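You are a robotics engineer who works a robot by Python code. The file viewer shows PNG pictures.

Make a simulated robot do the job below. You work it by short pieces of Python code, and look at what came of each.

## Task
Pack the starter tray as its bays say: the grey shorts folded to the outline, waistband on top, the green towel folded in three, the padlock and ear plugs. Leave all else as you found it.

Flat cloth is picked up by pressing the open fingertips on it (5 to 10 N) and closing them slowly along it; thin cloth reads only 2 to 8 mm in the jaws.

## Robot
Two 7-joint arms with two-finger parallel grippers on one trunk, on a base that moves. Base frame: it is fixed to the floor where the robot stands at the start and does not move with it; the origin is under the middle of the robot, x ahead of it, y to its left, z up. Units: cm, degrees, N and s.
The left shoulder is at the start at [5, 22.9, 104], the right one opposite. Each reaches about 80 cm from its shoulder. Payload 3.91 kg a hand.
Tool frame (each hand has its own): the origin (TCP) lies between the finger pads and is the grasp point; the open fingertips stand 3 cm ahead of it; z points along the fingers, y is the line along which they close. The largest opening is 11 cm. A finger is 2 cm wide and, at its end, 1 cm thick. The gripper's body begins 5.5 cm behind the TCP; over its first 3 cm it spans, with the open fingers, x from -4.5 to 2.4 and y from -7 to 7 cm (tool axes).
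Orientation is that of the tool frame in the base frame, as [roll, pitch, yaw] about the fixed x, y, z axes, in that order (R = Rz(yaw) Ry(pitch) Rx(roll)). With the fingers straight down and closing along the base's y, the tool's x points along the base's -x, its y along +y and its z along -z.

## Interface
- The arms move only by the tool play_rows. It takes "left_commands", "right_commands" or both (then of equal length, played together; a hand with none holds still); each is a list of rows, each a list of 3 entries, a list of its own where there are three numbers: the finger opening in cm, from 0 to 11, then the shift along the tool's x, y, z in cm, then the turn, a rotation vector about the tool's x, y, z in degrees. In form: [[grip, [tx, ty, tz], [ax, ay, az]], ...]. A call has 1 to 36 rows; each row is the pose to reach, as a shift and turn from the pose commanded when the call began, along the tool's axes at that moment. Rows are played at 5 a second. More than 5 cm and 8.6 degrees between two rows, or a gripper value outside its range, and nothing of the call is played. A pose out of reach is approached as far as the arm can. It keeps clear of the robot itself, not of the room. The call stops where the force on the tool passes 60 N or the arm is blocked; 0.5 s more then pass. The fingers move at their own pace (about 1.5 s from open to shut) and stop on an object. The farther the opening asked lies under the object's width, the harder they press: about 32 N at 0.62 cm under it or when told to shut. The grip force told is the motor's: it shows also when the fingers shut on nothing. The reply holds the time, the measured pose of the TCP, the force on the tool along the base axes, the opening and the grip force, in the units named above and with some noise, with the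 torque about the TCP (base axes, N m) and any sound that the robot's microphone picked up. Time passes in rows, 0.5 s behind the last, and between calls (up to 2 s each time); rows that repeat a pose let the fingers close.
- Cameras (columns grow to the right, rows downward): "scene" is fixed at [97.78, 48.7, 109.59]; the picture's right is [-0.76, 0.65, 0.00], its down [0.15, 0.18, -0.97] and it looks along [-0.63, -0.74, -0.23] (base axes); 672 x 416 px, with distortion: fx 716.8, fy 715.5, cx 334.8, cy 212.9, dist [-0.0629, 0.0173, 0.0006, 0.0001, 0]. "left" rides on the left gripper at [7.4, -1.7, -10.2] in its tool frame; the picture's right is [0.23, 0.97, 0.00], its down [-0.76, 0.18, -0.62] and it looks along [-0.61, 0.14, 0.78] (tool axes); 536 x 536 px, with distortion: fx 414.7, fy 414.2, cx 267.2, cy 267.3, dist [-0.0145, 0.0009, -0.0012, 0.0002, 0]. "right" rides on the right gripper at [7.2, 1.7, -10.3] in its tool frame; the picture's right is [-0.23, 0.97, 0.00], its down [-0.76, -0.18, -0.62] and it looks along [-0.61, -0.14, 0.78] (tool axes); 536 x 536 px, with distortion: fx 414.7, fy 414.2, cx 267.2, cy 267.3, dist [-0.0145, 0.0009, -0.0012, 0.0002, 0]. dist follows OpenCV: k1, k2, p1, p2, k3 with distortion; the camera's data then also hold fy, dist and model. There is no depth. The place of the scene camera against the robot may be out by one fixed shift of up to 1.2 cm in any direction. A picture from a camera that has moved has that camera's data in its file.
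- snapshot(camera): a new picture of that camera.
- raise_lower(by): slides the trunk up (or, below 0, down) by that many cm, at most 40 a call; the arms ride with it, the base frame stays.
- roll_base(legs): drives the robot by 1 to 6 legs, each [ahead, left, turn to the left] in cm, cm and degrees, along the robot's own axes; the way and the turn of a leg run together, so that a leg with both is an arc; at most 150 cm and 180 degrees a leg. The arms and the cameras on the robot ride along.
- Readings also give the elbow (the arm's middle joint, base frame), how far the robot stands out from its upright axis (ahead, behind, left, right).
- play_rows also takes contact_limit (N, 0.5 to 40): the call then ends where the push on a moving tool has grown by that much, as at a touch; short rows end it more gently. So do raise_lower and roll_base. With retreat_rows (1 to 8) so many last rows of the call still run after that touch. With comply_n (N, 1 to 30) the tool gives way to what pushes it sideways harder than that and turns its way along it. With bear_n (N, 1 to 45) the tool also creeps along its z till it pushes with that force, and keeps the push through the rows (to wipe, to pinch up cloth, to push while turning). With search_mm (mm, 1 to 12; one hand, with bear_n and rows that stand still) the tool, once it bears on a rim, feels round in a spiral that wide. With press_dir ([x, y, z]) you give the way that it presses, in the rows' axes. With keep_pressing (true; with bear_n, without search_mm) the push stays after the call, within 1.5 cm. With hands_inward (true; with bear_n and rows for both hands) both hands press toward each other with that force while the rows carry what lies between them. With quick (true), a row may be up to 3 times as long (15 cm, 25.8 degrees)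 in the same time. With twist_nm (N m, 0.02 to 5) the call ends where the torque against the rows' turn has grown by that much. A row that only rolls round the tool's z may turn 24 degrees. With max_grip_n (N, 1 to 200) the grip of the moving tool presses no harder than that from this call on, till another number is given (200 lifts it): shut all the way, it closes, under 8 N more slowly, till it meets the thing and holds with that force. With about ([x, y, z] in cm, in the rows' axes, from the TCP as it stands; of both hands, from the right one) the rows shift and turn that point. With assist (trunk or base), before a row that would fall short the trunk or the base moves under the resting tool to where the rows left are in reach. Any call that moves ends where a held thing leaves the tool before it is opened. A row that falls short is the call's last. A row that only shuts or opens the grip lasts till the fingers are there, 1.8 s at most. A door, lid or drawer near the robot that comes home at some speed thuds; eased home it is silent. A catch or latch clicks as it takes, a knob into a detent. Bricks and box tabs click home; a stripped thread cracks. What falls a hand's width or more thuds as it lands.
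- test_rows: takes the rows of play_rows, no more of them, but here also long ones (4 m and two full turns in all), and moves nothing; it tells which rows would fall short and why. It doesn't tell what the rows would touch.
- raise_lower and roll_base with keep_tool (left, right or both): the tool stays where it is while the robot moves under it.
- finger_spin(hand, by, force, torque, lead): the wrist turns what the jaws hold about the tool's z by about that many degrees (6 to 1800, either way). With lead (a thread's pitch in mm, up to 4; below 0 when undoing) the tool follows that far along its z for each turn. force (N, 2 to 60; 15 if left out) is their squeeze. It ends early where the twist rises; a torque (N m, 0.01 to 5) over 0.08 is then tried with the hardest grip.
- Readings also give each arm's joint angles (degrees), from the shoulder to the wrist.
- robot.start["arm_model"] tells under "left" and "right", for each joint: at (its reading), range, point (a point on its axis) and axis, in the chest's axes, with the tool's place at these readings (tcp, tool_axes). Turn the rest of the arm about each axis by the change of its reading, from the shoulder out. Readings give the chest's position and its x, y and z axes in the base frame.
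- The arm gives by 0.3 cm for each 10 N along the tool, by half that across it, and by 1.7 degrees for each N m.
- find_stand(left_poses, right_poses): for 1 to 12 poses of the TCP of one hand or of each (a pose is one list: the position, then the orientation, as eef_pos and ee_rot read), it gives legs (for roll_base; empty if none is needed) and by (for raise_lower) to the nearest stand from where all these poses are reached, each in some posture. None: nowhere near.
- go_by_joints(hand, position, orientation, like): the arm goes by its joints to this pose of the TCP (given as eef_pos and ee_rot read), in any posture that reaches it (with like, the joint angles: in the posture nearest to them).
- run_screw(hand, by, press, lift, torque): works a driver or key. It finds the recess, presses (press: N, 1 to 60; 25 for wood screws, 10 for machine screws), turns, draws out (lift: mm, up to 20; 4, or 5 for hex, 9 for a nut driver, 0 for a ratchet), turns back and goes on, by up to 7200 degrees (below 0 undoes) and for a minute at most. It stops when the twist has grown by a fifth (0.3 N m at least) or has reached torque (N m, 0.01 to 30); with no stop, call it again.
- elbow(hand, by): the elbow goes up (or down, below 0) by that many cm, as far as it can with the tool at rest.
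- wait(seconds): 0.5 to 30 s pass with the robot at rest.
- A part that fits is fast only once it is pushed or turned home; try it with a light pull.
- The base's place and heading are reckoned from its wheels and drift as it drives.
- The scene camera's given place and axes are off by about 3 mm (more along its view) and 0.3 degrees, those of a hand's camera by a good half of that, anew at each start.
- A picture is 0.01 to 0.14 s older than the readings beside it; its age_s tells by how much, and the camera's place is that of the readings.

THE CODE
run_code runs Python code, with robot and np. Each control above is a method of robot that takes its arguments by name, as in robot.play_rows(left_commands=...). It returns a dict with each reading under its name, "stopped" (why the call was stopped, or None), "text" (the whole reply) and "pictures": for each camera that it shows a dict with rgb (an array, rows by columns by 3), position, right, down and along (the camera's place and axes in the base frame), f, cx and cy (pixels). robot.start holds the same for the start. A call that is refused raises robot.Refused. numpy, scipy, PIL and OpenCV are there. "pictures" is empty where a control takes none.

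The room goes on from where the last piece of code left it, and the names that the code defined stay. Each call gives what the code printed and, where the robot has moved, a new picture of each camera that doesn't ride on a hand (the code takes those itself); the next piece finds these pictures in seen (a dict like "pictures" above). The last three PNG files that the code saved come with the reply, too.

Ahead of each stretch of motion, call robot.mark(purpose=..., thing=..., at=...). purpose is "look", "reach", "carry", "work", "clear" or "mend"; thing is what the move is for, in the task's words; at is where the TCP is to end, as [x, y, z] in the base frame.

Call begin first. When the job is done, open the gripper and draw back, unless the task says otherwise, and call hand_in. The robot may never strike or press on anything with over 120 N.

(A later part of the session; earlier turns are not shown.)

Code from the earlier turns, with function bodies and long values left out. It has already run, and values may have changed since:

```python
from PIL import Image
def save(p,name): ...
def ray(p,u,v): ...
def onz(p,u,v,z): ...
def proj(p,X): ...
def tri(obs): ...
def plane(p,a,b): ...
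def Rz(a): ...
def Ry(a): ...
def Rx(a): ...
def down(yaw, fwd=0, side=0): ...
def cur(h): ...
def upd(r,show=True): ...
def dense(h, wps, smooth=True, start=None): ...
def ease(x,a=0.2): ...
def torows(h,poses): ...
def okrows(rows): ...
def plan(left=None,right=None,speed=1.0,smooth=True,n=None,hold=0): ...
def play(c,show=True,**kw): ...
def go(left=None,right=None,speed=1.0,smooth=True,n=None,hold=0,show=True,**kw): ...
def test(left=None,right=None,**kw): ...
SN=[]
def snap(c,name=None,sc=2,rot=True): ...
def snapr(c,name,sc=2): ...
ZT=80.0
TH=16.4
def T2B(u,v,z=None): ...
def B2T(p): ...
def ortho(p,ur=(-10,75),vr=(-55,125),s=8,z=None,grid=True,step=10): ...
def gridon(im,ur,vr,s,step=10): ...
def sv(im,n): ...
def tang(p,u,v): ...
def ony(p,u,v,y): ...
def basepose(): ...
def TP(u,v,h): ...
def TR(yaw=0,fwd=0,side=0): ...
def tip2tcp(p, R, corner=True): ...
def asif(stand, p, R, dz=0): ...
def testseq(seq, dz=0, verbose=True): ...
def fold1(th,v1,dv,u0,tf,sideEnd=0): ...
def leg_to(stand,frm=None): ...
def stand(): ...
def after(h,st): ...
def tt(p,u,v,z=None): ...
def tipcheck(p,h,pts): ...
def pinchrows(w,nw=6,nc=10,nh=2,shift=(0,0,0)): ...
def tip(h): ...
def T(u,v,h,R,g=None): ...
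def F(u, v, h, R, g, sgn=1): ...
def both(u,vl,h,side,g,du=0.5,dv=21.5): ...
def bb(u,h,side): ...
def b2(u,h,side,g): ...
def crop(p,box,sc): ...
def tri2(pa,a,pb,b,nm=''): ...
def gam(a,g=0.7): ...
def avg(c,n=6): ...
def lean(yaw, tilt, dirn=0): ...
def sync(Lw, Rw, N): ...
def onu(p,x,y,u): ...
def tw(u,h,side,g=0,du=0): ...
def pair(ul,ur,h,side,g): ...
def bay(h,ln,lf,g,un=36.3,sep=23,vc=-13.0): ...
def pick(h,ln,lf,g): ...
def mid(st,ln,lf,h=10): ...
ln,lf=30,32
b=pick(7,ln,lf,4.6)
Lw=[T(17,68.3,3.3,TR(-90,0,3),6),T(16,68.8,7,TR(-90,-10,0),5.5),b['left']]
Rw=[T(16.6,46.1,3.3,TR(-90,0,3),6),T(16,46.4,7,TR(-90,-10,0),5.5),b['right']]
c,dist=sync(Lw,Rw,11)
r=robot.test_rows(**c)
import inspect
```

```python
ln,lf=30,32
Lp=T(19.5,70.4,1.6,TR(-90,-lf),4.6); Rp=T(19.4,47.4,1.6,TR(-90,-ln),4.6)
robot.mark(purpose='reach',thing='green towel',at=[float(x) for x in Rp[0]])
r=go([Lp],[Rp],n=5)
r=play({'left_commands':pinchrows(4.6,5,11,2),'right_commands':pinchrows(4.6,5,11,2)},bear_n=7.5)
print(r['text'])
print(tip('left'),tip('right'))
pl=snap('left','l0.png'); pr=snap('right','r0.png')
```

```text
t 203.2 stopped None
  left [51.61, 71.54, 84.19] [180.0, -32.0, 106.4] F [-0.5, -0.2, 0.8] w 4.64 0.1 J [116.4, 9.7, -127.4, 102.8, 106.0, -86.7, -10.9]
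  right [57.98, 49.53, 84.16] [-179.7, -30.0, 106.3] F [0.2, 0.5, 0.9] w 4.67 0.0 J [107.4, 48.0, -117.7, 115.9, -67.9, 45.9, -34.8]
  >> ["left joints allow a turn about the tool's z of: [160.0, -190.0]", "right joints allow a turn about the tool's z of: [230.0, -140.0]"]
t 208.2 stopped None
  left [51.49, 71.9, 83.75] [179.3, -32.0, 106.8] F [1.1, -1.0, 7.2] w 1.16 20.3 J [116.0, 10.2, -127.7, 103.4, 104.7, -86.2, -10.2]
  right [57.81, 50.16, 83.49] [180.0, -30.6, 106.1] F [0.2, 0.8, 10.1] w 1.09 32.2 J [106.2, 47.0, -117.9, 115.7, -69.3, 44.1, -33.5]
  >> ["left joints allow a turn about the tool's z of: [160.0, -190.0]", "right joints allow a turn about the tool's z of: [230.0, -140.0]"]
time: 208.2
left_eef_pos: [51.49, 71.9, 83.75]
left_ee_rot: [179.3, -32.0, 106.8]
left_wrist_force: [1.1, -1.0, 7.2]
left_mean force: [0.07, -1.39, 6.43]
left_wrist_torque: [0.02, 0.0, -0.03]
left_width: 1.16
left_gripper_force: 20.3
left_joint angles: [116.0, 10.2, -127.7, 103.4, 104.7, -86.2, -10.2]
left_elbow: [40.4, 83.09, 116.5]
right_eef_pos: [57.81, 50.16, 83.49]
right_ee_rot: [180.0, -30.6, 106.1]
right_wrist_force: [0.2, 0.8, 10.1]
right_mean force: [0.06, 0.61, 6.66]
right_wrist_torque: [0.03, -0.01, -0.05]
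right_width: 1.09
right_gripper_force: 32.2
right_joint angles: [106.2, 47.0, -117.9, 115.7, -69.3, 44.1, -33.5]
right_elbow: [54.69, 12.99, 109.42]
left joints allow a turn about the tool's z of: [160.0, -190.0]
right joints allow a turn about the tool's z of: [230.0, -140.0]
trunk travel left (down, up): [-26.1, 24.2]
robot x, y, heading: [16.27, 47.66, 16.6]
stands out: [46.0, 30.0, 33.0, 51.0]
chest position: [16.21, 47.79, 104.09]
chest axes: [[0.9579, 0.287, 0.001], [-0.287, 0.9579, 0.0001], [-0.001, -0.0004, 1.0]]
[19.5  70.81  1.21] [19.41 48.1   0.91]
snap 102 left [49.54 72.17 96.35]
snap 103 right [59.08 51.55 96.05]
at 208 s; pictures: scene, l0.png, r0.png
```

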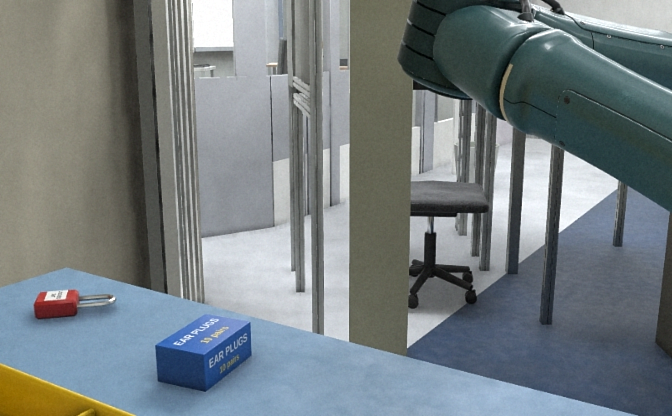

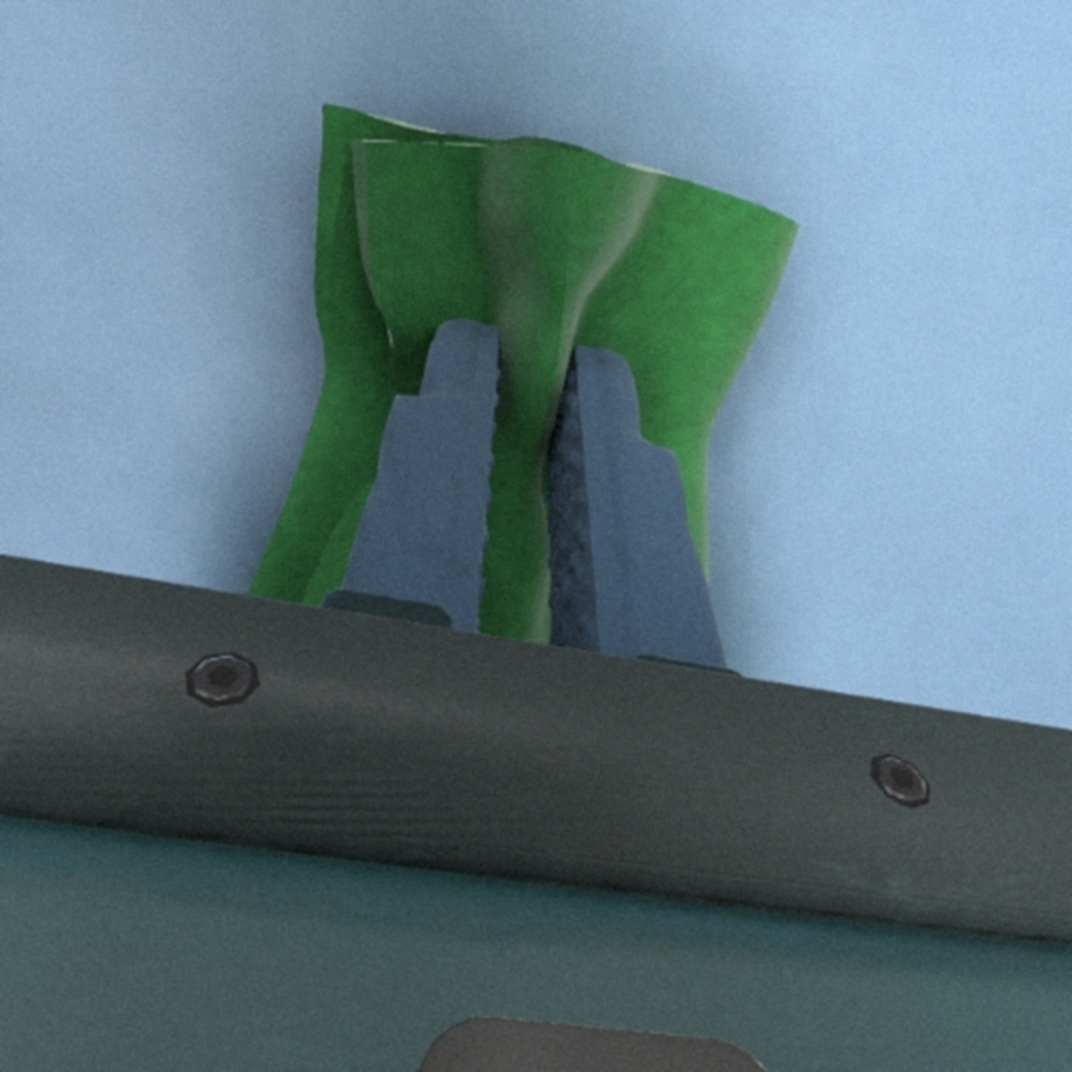

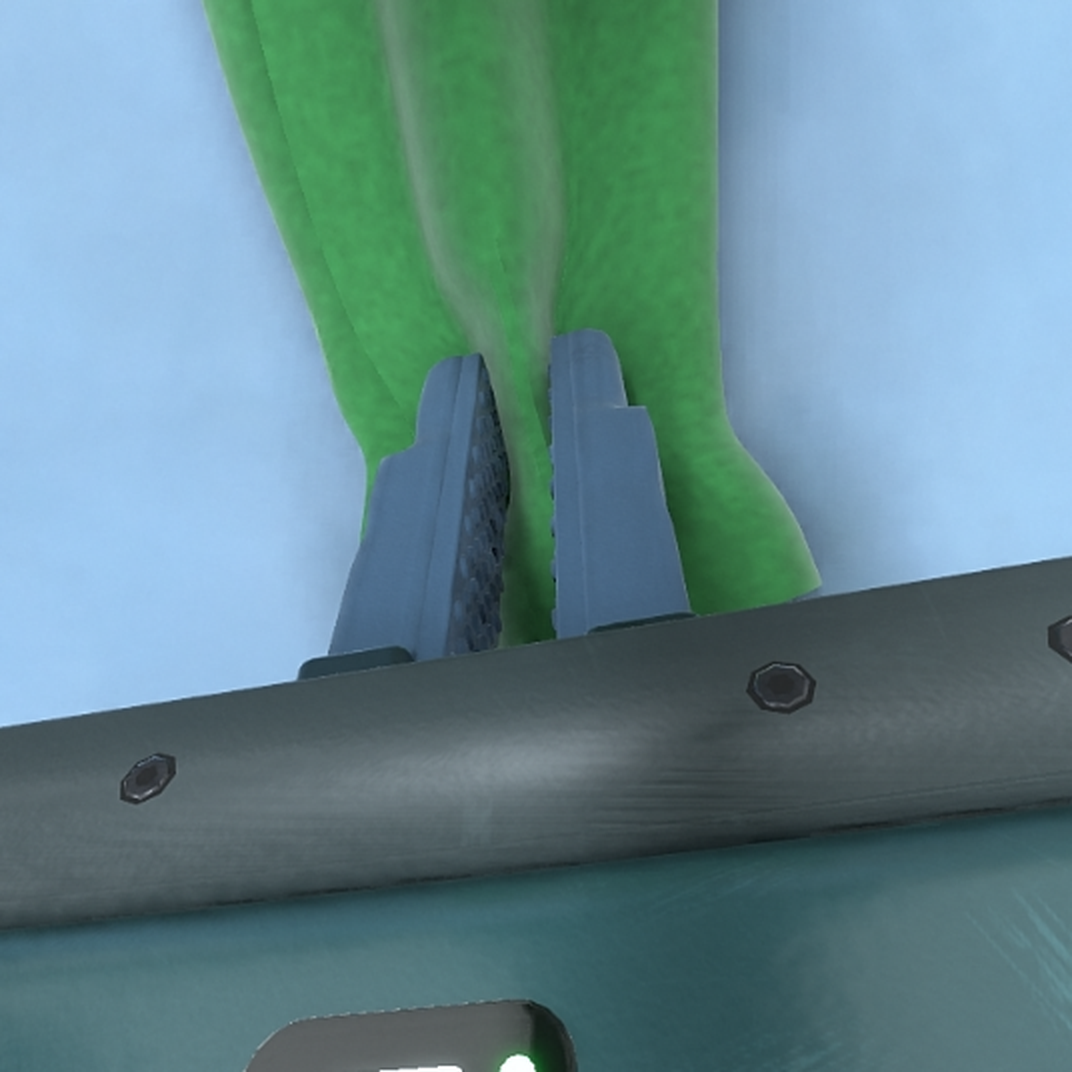

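```python
Lp=T(19.5,70.75,12,TR(-90,-lf),0); Rp=T(19.4,48.15,12,TR(-90,-ln),0)
robot.mark(purpose='carry',thing='green towel',at=[float(x) for x in Rp[0]])
r=go([Lp],[Rp],n=10)
print(tip('left'),tip('right'))
pl=snap('left','l0.png'); pr=snap('right','r0.png')
```

```text
t 210.4 stopped None
  left [51.62, 71.98, 94.24] [-179.5, -32.0, 106.1] F [0.0, -1.2, -0.1] w 1.0 31.6 J [126.5, 14.1, -120.8, 102.0, 113.5, -97.0, -18.1]
  right [57.76, 50.31, 94.22] [-179.7, -29.2, 106.7] F [-0.1, 1.1, 0.3] w 1.07 31.7 J [117.3, 47.5, -109.9, 114.5, -57.6, 58.1, -32.5]
  >> ["left joints allow a turn about the tool's z of: [160.0, -200.0]", "right joints allow a turn about the tool's z of: [230.0, -140.0]"]
[19.6  70.85 11.7 ] [19.37 48.2  11.6 ]
snap 104 left [ 49.89  72.36 106.84]
snap 105 right [ 58.96  52.02 106.73]
at 211 s; pictures: scene, l0.png, r0.png
```

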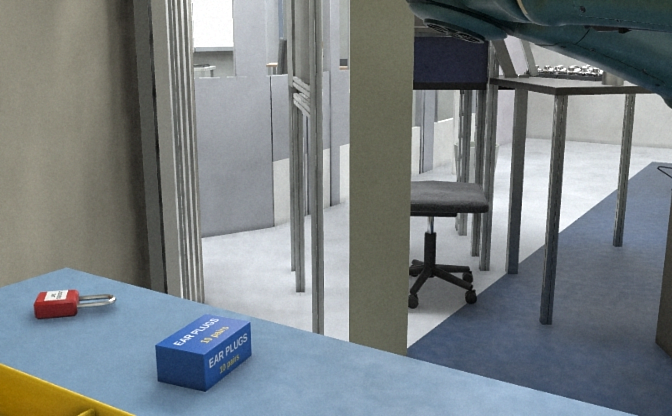

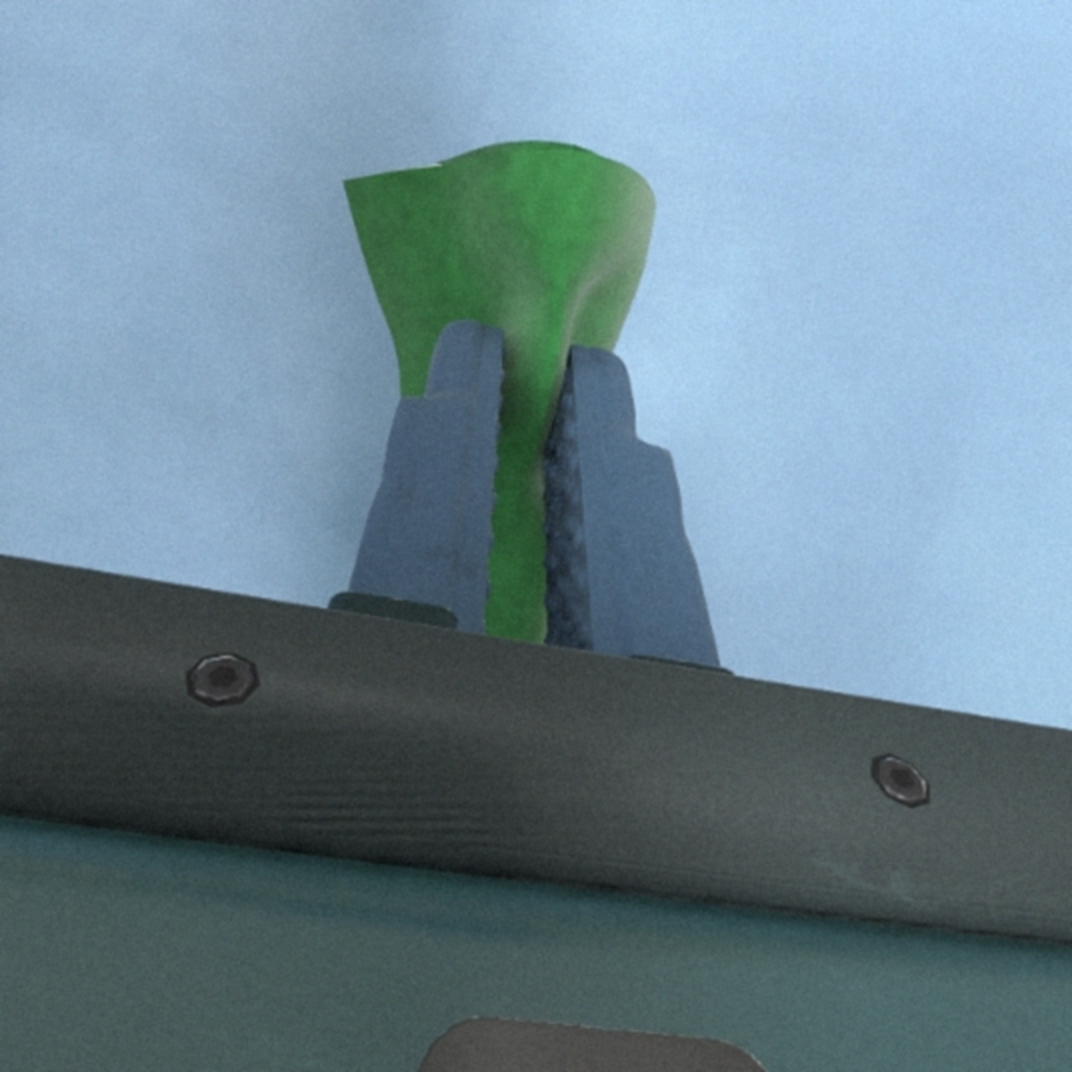

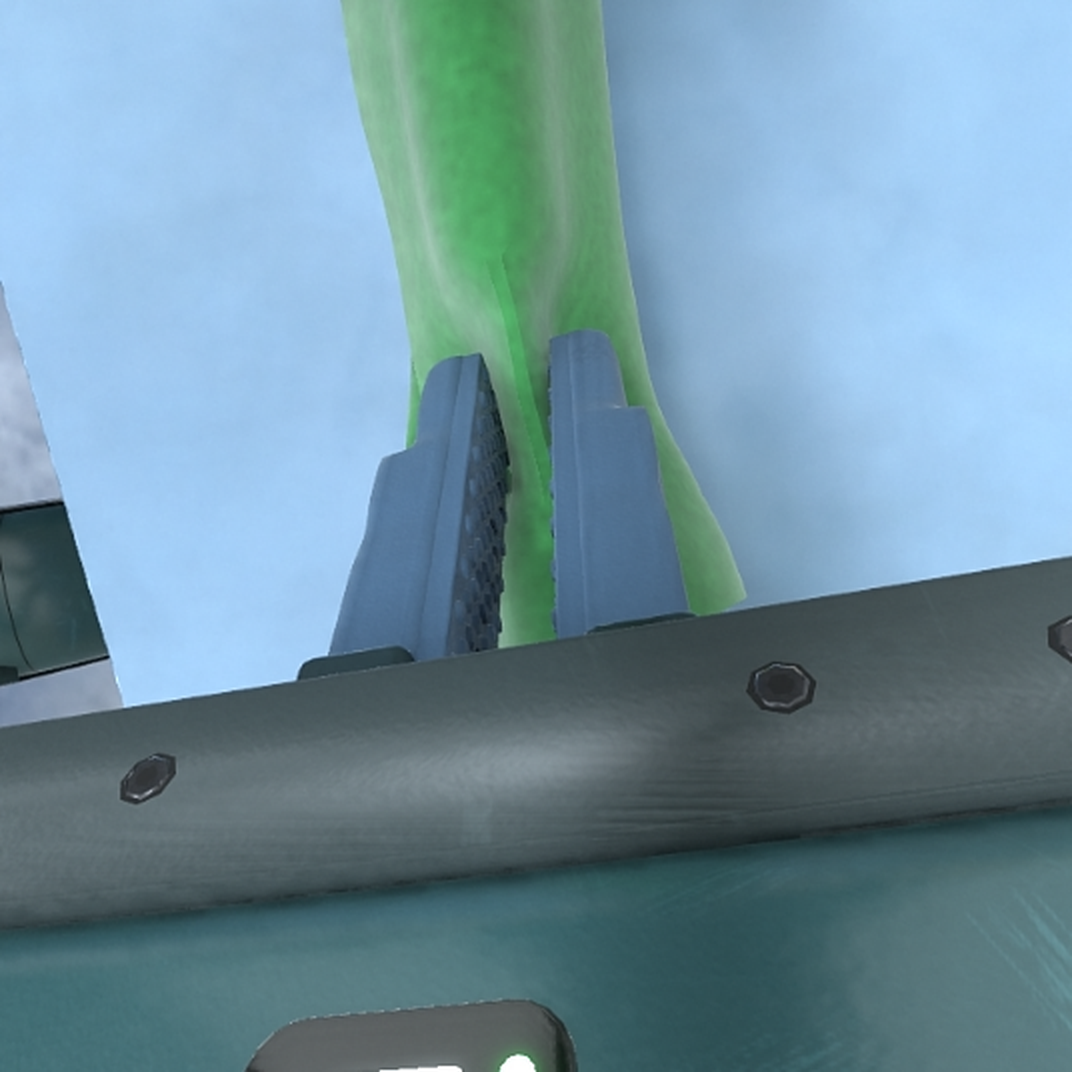

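```python
print([ (i,c) for i,(c,p) in enumerate(SN) if c=='scene'])
p0=robot.start['pictures']['scene']
Image.fromarray(p0['rgb']).resize((1344,832),Image.LANCZOS).save('st.png')
def simleg(st,leg,n=10):
    out=[]
    for s in np.linspace(0,1,n+1):
        a=np.radians(leg[2]*s)
        if abs(a)<1e-6: d=np.array(leg[:2])*s
        else: d=(np.array([[np.sin(a),-(1-np.cos(a))],[1-np.cos(a),np.sin(a)]])/a)@(np.array(leg[:2])*s)
        t=np.radians(st[2]); d=np.array([[np.cos(t),-np.sin(t)],[np.sin(t),np.cos(t)]])@d
        out.append([st[0]+d[0],st[1]+d[1],st[2]+leg[2]*s])
    return np.array(out)
s0=stand()
def bp(st): return np.array([*T2B(st[0],st[1]),TH+st[2]])
l1=leg_to((-21.2,20,0)); l2=leg_to((-20.5,8,-44),frm=bp((-21.2,20,0)))
print(l1,l2); print(simleg((-21.2,20,0),l2).round(1))
```

```text
[(51, 'scene'), (53, 'scene'), (57, 'scene'), (59, 'scene'), (69, 'scene'), (98, 'scene'), (99, 'scene')]
[-0.12, -35.9, -0.2] [5.27, -11.14, -44.0]
[[-21.2  20.    0. ]
 [-20.7  18.9  -4.4]
 [-20.3  17.7  -8.8]
 [-20.   16.5 -13.2]
 [-19.8  15.3 -17.6]
 [-19.7  14.1 -22. ]
 [-19.7  12.8 -26.4]
 [-19.7  11.6 -30.8]
 [-19.9  10.4 -35.2]
 [-20.2   9.2 -39.6]
 [-20.5   8.  -44. ]]
at 211 s; pictures: st.png
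```

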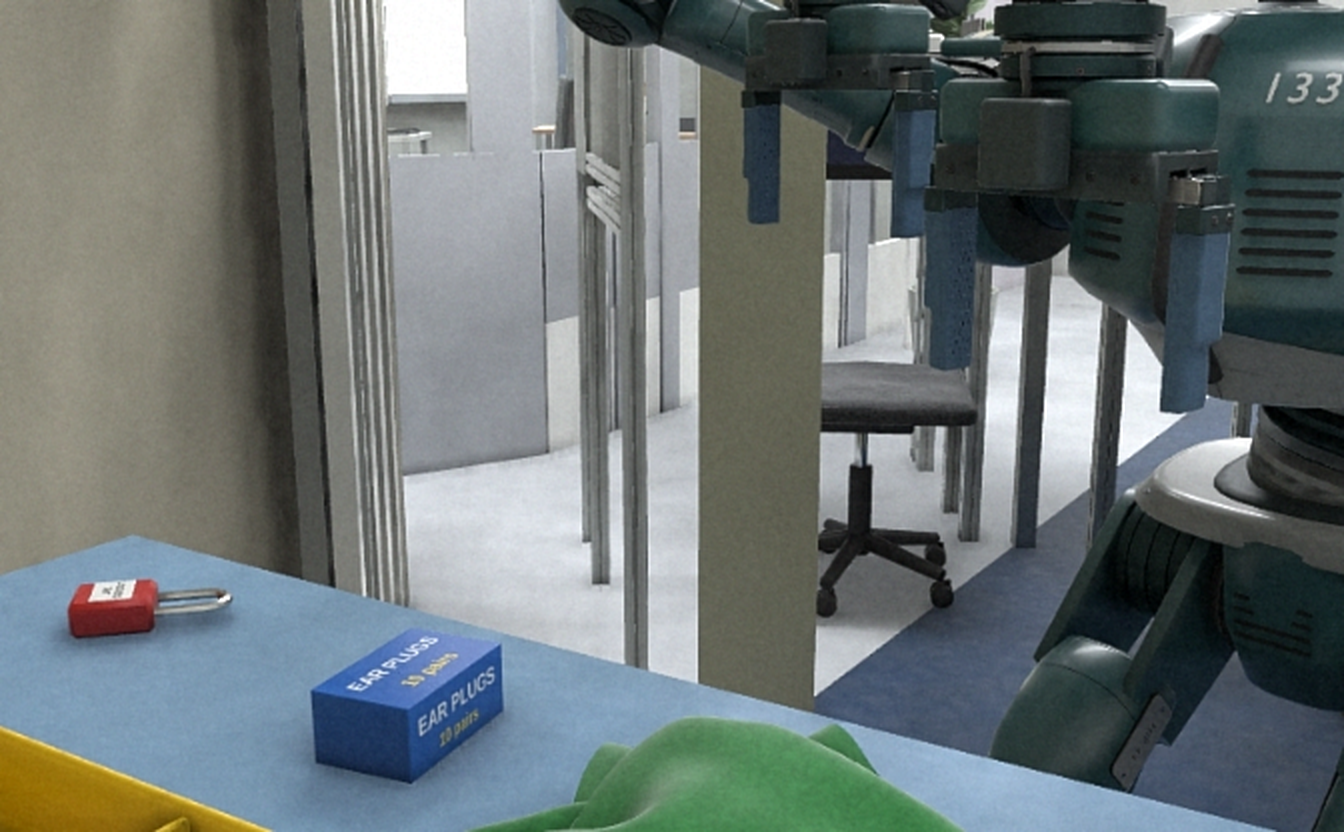

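```python
A=(-21.8,14,0); Bst=(-20.5,8,-44)
l1=leg_to(A); l2=leg_to(Bst,frm=bp(A)); print(l1,l2); print(simleg(A,l2).round(1)[::2])
print(testseq([(Bst,mid(Bst,ln,lf,12)),(Bst,bay(11,ln,lf,0,sep=22.6)),(Bst,bay(1.2,ln,lf,0,sep=22.6))]))
```

```text
[-0.73, -41.9, -0.2] [3.54, -5.2, -44.0]
[[-21.8  14.    0. ]
 [-21.2  12.9  -8.8]
 [-20.7  11.7 -17.6]
 [-20.5  10.5 -26.4]
 [-20.4   9.3 -35.2]
 [-20.5   8.  -44. ]]
every row is in reach
at 211 s; pictures: scene
```

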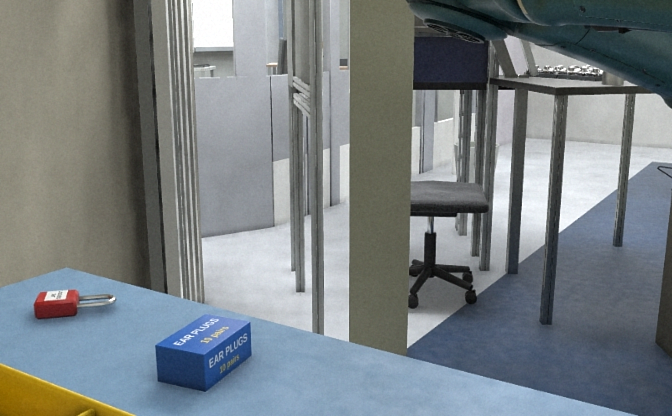

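```python
robot.mark(purpose='carry',thing='green towel',at=after('right',Bst))
r=upd(robot.roll_base(legs=[l1,l2]))
print(stand(),tip('left'),tip('right'))
ps=snap('scene','s0.png'); pl=snap('left','l0.png'); pr=snap('right','r0.png')
```

```text
t 217.0 stopped None
  left [72.43, -4.97, 94.21] [-179.5, -32.1, 61.8] F [-0.9, -1.0, -0.2] w 0.97 32.2 J [126.5, 14.0, -120.8, 101.9, 113.6, -97.0, -17.8]
  right [61.59, -24.7, 94.18] [-179.9, -29.3, 62.0] F [1.0, 1.2, 0.3] w 1.04 32.2 J [117.2, 47.6, -109.9, 114.6, -57.8, 57.9, -32.5]
[-20.43   8.5  -44.4 ] [18.96 -9.28 11.67] [  2.91 -25.25  11.56]
snap 106 scene [ 97.77  48.7  109.59]
snap 107 left [ 71.43  -3.45 106.83]
snap 108 right [ 63.63 -24.4  106.68]
at 217 s; pictures: scene, s0.png, l0.png, r0.png
```

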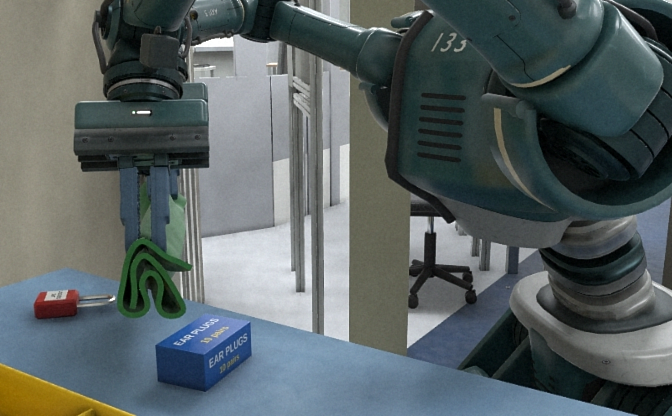

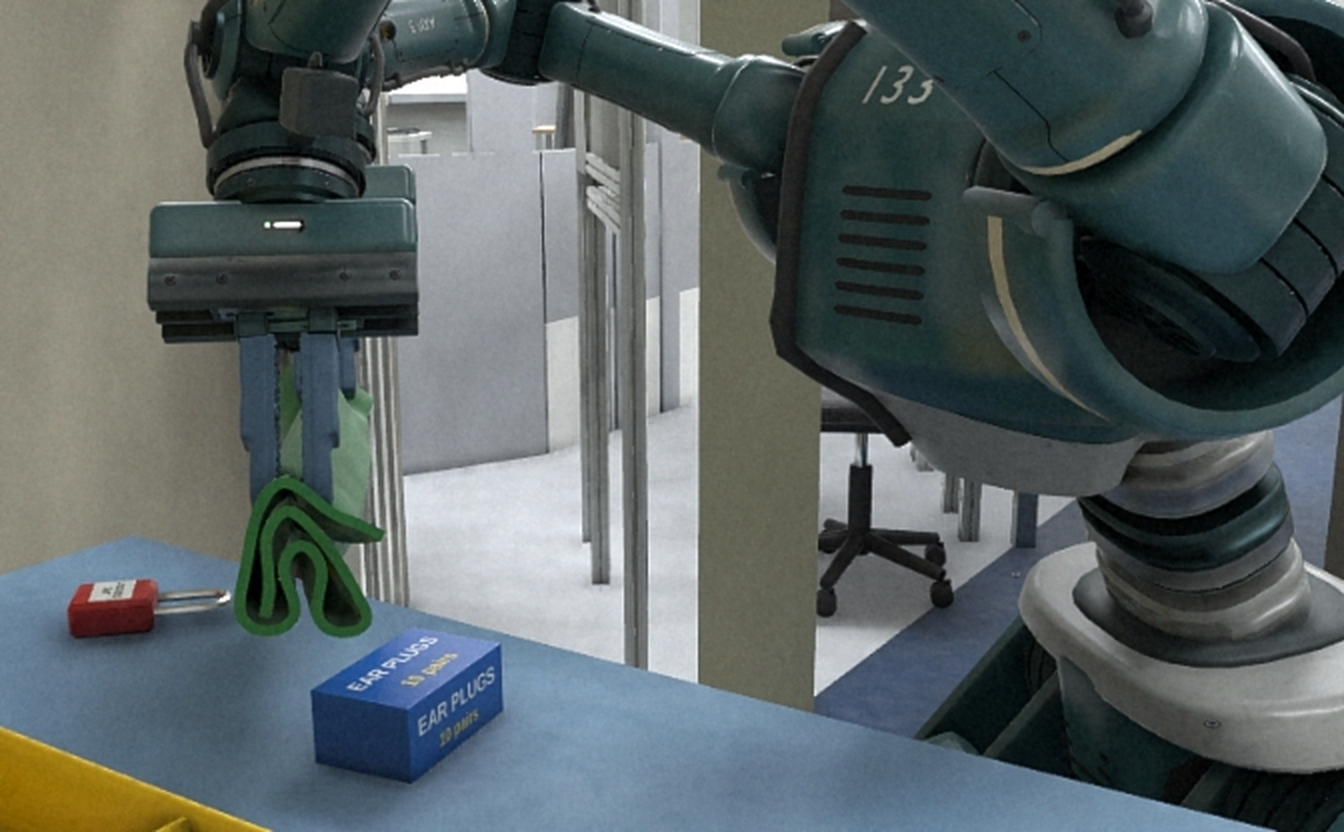

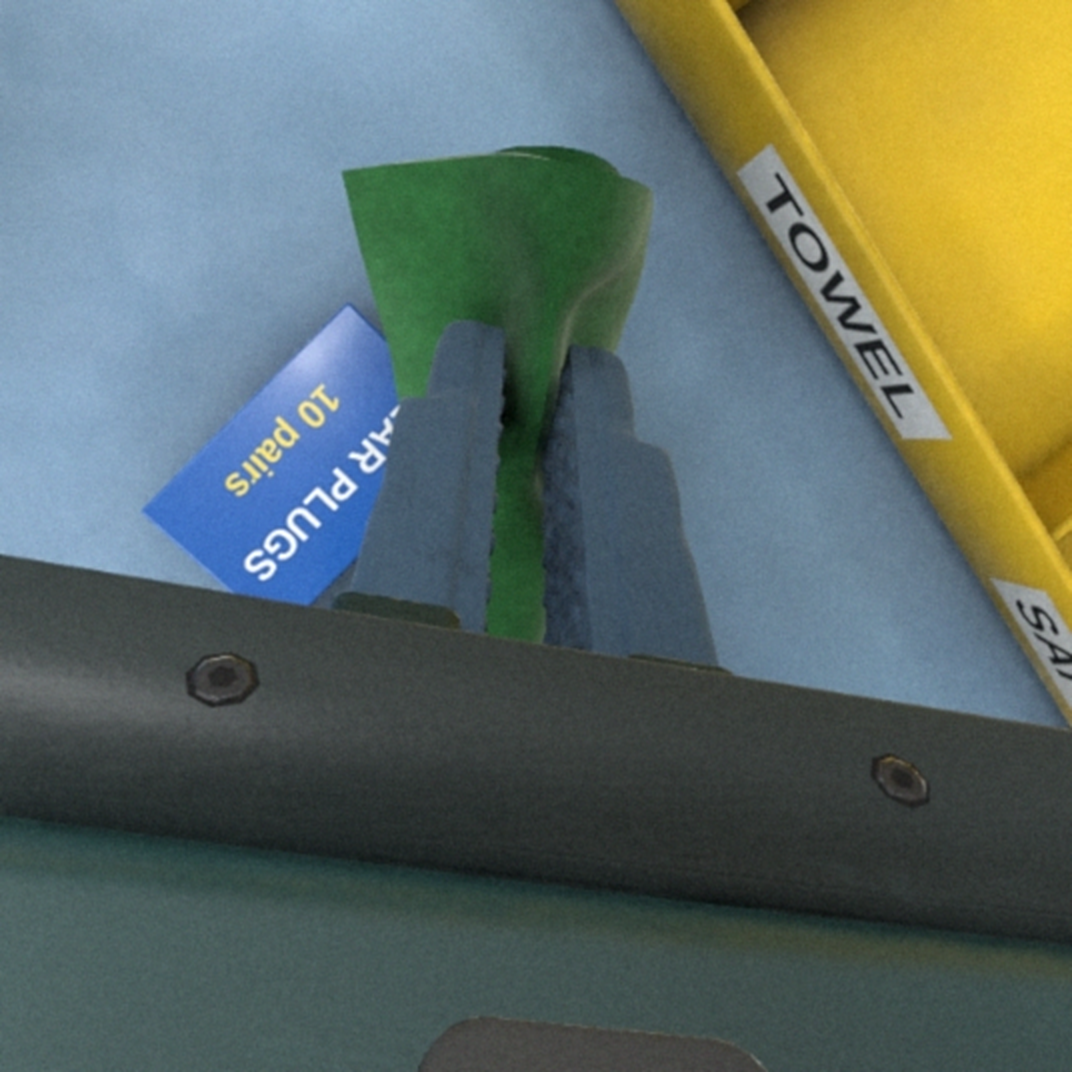

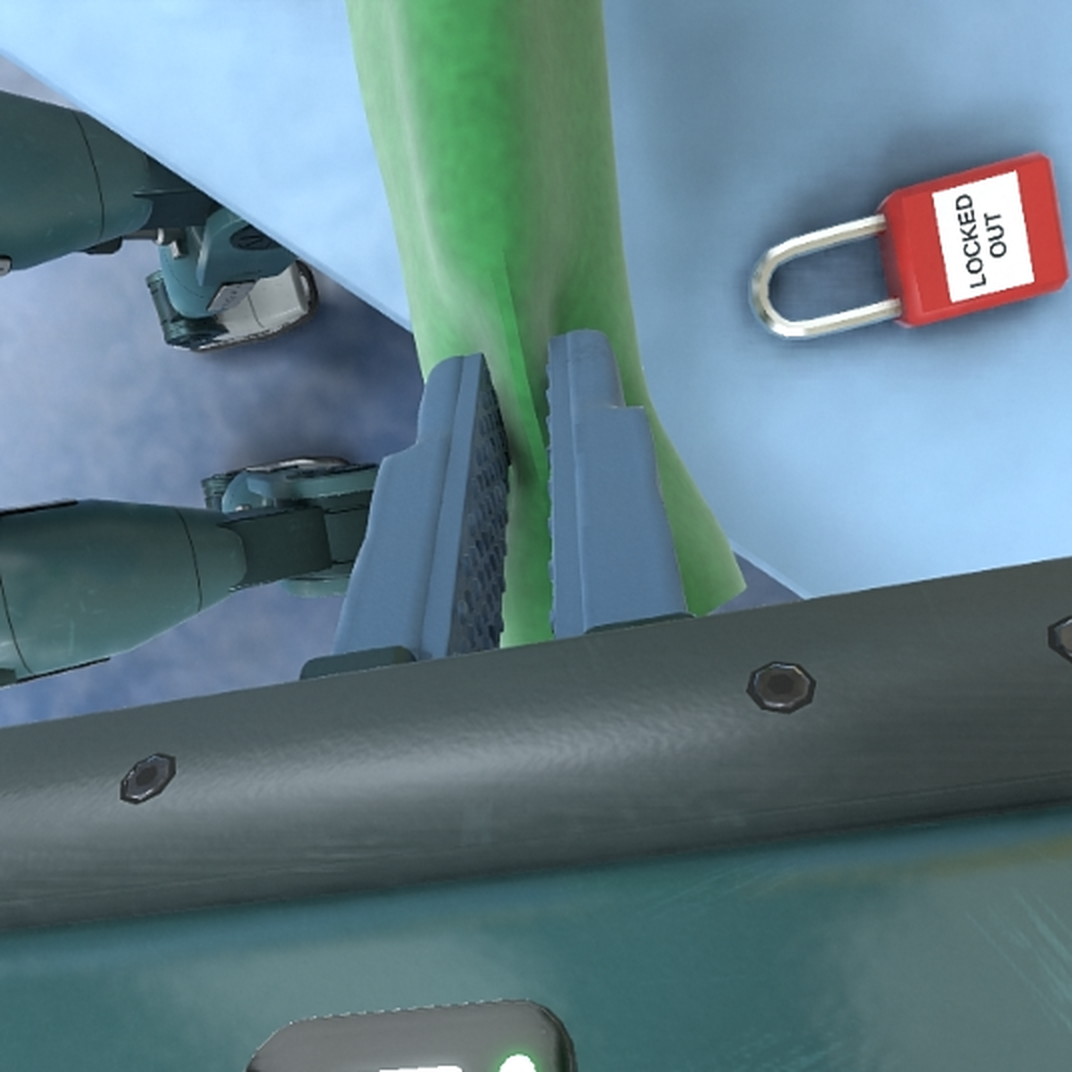

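```python
sv(ortho(pl,(5,45),(-35,5),s=24,z=ZT+4.5,step=5),'o1.png')
sv(ortho(pr,(-5,25),(-45,-15),s=30,z=ZT+2,step=5),'o2.png')
PLK=pr; PBX=pl
```

```text
at 217 s; pictures: o1.png, o2.png
```

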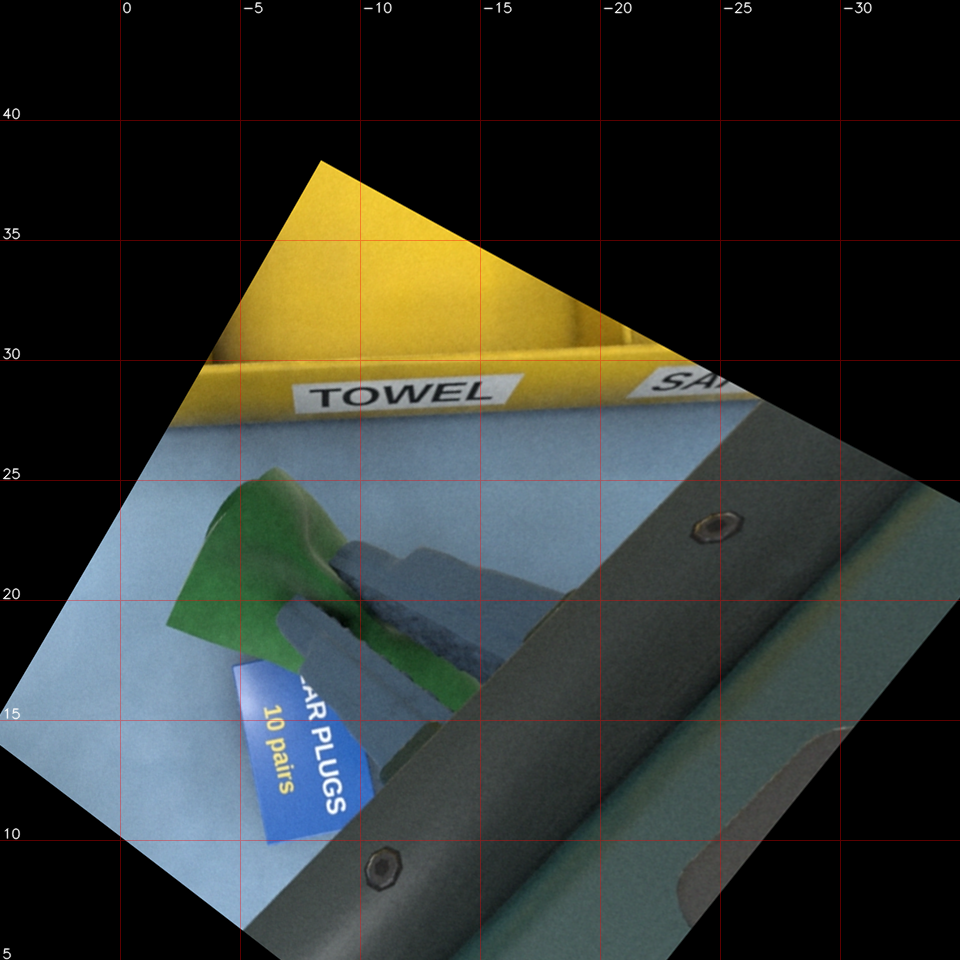

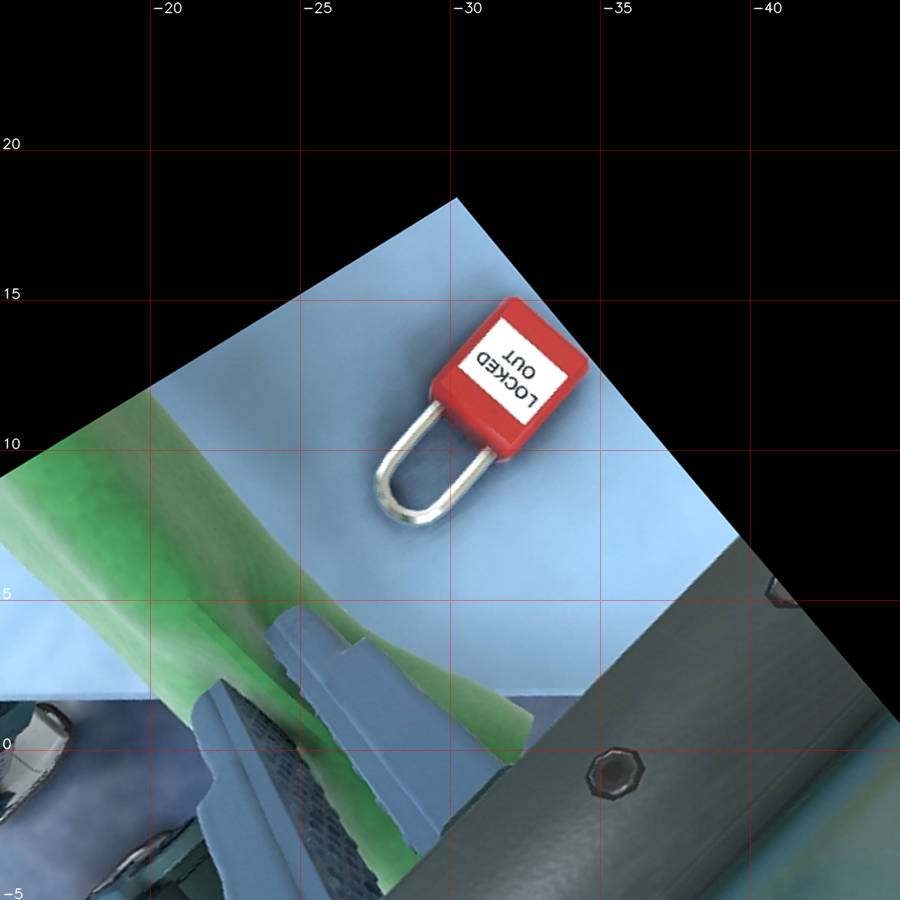

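```python
dr=np.array([1.9,1.6])
endc=np.array([18.96,-9.28])+4.2*np.array([np.cos(np.radians(45.6)),np.sin(np.radians(45.6))])-dr
nrm=np.array([np.cos(np.radians(45.6)),np.sin(np.radians(45.6))])
for px in [(265,636),(345,636),(283,478),(383,535),(236,600),(370,610),(300,555)]:
    a=B2T(onz(ps,px[0]/2,px[1]/2,90.)); b=B2T(onz(ps,px[0]/2,px[1]/2,80.))
    a=np.array(a[:2]);b=np.array(b[:2])
    s=((endc-a)@nrm)/((b-a)@nrm); q=a+s*(b-a)
    print(px,'h',round(10-10*s,1),'lat',round(float((q-endc)@np.array([-nrm[1],nrm[0]])),1))
def bay2(h,g,un=38.2,sep=22.55,vc=-11.5,a=2.3,hn=None):
    d=np.array([np.cos(np.radians(a)),np.sin(np.radians(a))]); pn=np.array([un,vc-d[1]*sep/2]); pf=pn+d*sep
    return {'left':T(*pf,h,TR(-180+a,-lf),g),'right':T(*pn,h if hn is None else hn,TR(-180+a,-ln),g)}
def mid2(c,a,h,sep=22.5):
    d=np.array([np.cos(np.radians(a)),np.sin(np.radians(a))])*sep/2; c=np.array(c)
    return {'left':T(*(c+d),h,TR(-180+a,-lf),0),'right':T(*(c-d),h,TR(-180+a,-ln),0)}
W=[mid2((20,-15.5),36,14),mid2((33,-13.3),21,14.3),mid2((44,-12),8,14),bay2(12,0)]
c,dist=sync([w['left'] for w in W],[w['right'] for w in W],26); print(dist)
print(robot.test_rows(**c)['text'])
st=stand()
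print(testseq([(st,w) for w in W]+[(st,bay2(1.2,0))]))
```

```text
(265, 636) h 8.2 lat -2.0
(345, 636) h 7.9 lat 1.2
(283, 478) h 14.7 lat -0.9
(383, 535) h 12.1 lat 2.9
(236, 600) h 9.8 lat -3.0
(370, 610) h 9.0 lat 2.2
(300, 555) h 11.5 lat -0.4
[22.6, 22.6, 22.6, 22.6, 22.6, 22.6, 22.5, 22.5, 22.5, 22.5, 22.5, 22.5, 22.5, 22.5, 22.5, 22.5, 22.5, 22.5, 22.5, 22.5, 22.5, 22.5, 22.5, 22.5, 22.5, 22.6]
right hand would fall short: row 24, 25, 26 (row 24: joint 2 at its end (1 is at the shoulder); short by 0.9 cm and 1.0 degrees; no clear posture reaches the last pose from here; it does with the base 20.0 cm ahead and 0.0 to the left; with assist the robot looks for a place from which the rows are in reach)
right hand would fall short: row 4, 5 (row 4: joint 2 at its end (1 is at the shoulder); short by 1.8 cm and 2.0 degrees; no clear posture reaches the last pose from here; it does with the base 10.0 cm ahead and 0.0 to the left and the trunk moved by 15.0; with assist the robot looks for a place from which the rows are in reach)
at 217 s; pictures: scene
```

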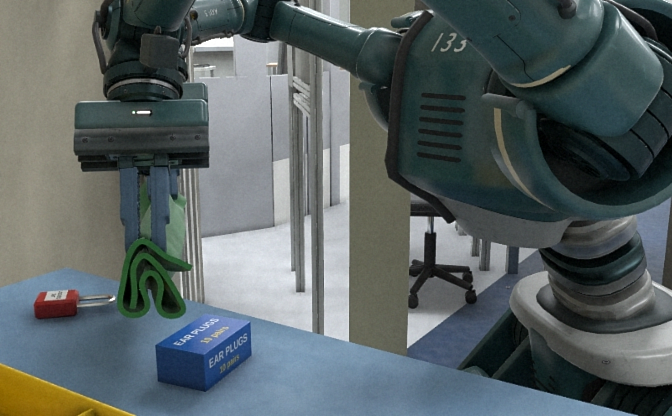

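```python
def bay3(h,g,un=38.2,l_n=30,l_f=32,sep=22.55,vc=-11.5,a=2.3,hn=None):
    d=np.array([np.cos(np.radians(a)),np.sin(np.radians(a))]); pn=np.array([un,vc-d[1]*sep/2]); pf=pn+d*sep
    return {'left':T(*pf,h,TR(-180+a,-l_f),g),'right':T(*pn,h if hn is None else hn,TR(-180+a,-l_n),g)}
for un,l_n,l_f,vc in [(37.5,30,32,-11.5),(37.5,34,33,-11.5),(38,35,33,-11.5),(38,37,34,-11.5),(37.5,35,33,-12)]:
    t=testseq([(st,w) for w in W[:2]]+[(st,bay3(11,0,un,l_n,l_f,vc=vc)),(st,bay3(5,0,un,l_n,l_f,vc=vc)),(st,bay3(1.0,0,un,l_n,l_f,vc=vc))])
    print(un,l_n,l_f,vc,t[:170])
for s2 in [(-18.8,8.5,-44.4),(-19,7,-42),(-20.43,8.5,-39),(-19.3,8.5,-41)]:
    t=testseq([(s2,w) for w in W[:2]]+[(s2,bay3(11,0)),(s2,bay3(5,0)),(s2,bay3(1.0,0))])
    print(s2,t[:170])
```

```text
37.5 30 32 -11.5 right hand would fall short: row 3, 4, 5 (row 3: joint 2 at its end (1 is at the shoulder); short by 0.8 cm and 1.0 degrees; no clear posture reaches the last pose from h
37.5 34 33 -11.5 every row is in reach
38 35 33 -11.5 every row is in reach
38 37 34 -11.5 every row is in reach
37.5 35 33 -12 every row is in reach
(-18.8, 8.5, -44.4) every row is in reach
(-19, 7, -42) every row is in reach
(-20.43, 8.5, -39) left hand would fall short: row 3, 4, 5 (row 3: the arm is stretched; short by 1.5 cm and 2.0 degrees; no clear posture reaches the last pose from here; it does with the 
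(-19.3, 8.5, -41) every row is in reach
at 217 s; pictures: scene
```

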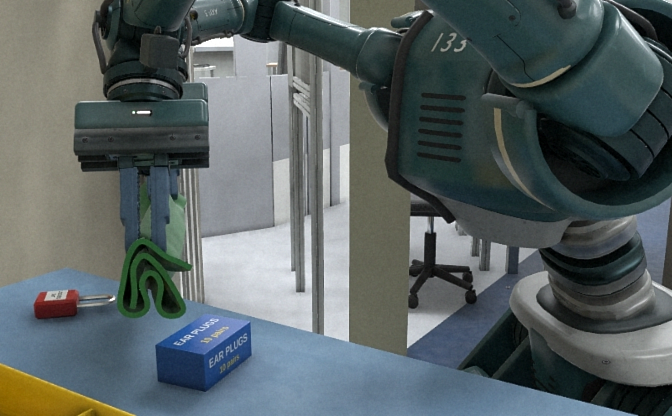

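```python
def mid3(c,a,h,l_n,l_f,sep=22.5):
    d=np.array([np.cos(np.radians(a)),np.sin(np.radians(a))])*sep/2; c=np.array(c)
    return {'left':T(*(c+d),h,TR(-180+a,-l_f),0),'right':T(*(c-d),h,TR(-180+a,-l_n),0)}
W=[mid3((20,-15.5),36,12.5,31,32),mid3((33,-13.3),21,12.8,33,32.5),mid3((44,-12),8,12,34.5,33),bay3(9.5,0,37.8,35,33)]
c,dist=sync([w['left'] for w in W],[w['right'] for w in W],24); print(dist)
t=robot.test_rows(**c)['text']; print(t)
if 'every row' in t:
    robot.mark(purpose='carry',thing='green towel',at=[float(x) for x in W[-1]['right'][0]])
    r=play(c)
    print(tip('left'),tip('right'))
    pl=snap('left','l0.png'); pr=snap('right','r0.png')
```

```text
[22.6, 22.6, 22.6, 22.6, 22.6, 22.5, 22.5, 22.5, 22.5, 22.5, 22.5, 22.5, 22.5, 22.5, 22.5, 22.5, 22.5, 22.5, 22.5, 22.5, 22.5, 22.5, 22.5, 22.6]
every row is in reach
t 222.3 stopped None
  left [111.79, 5.75, 92.05] [-179.9, -32.8, 18.4] F [-3.7, -0.9, 0.1] w 0.95 32.1 J [101.4, 25.6, -116.0, 34.2, 85.5, -68.1, -121.7]
  right [90.4, -1.24, 91.95] [179.8, -35.4, 18.8] F [3.5, 1.3, -0.3] w 0.99 32.0 J [106.1, -23.7, -113.2, 43.9, -70.1, 47.5, 20.6]
  >> ["left joints allow a turn about the tool's z of: [50.0, -290.0]", "right joints allow a turn about the tool's z of: [150.0, -190.0]"]
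[ 60.27 -11.2    9.53] [ 37.89 -11.87   9.5 ]
snap 109 left [111.89   7.59 104.71]
snap 110 right [ 90.77  -2.89 104.53]
at 223 s; pictures: scene, l0.png, r0.png
```

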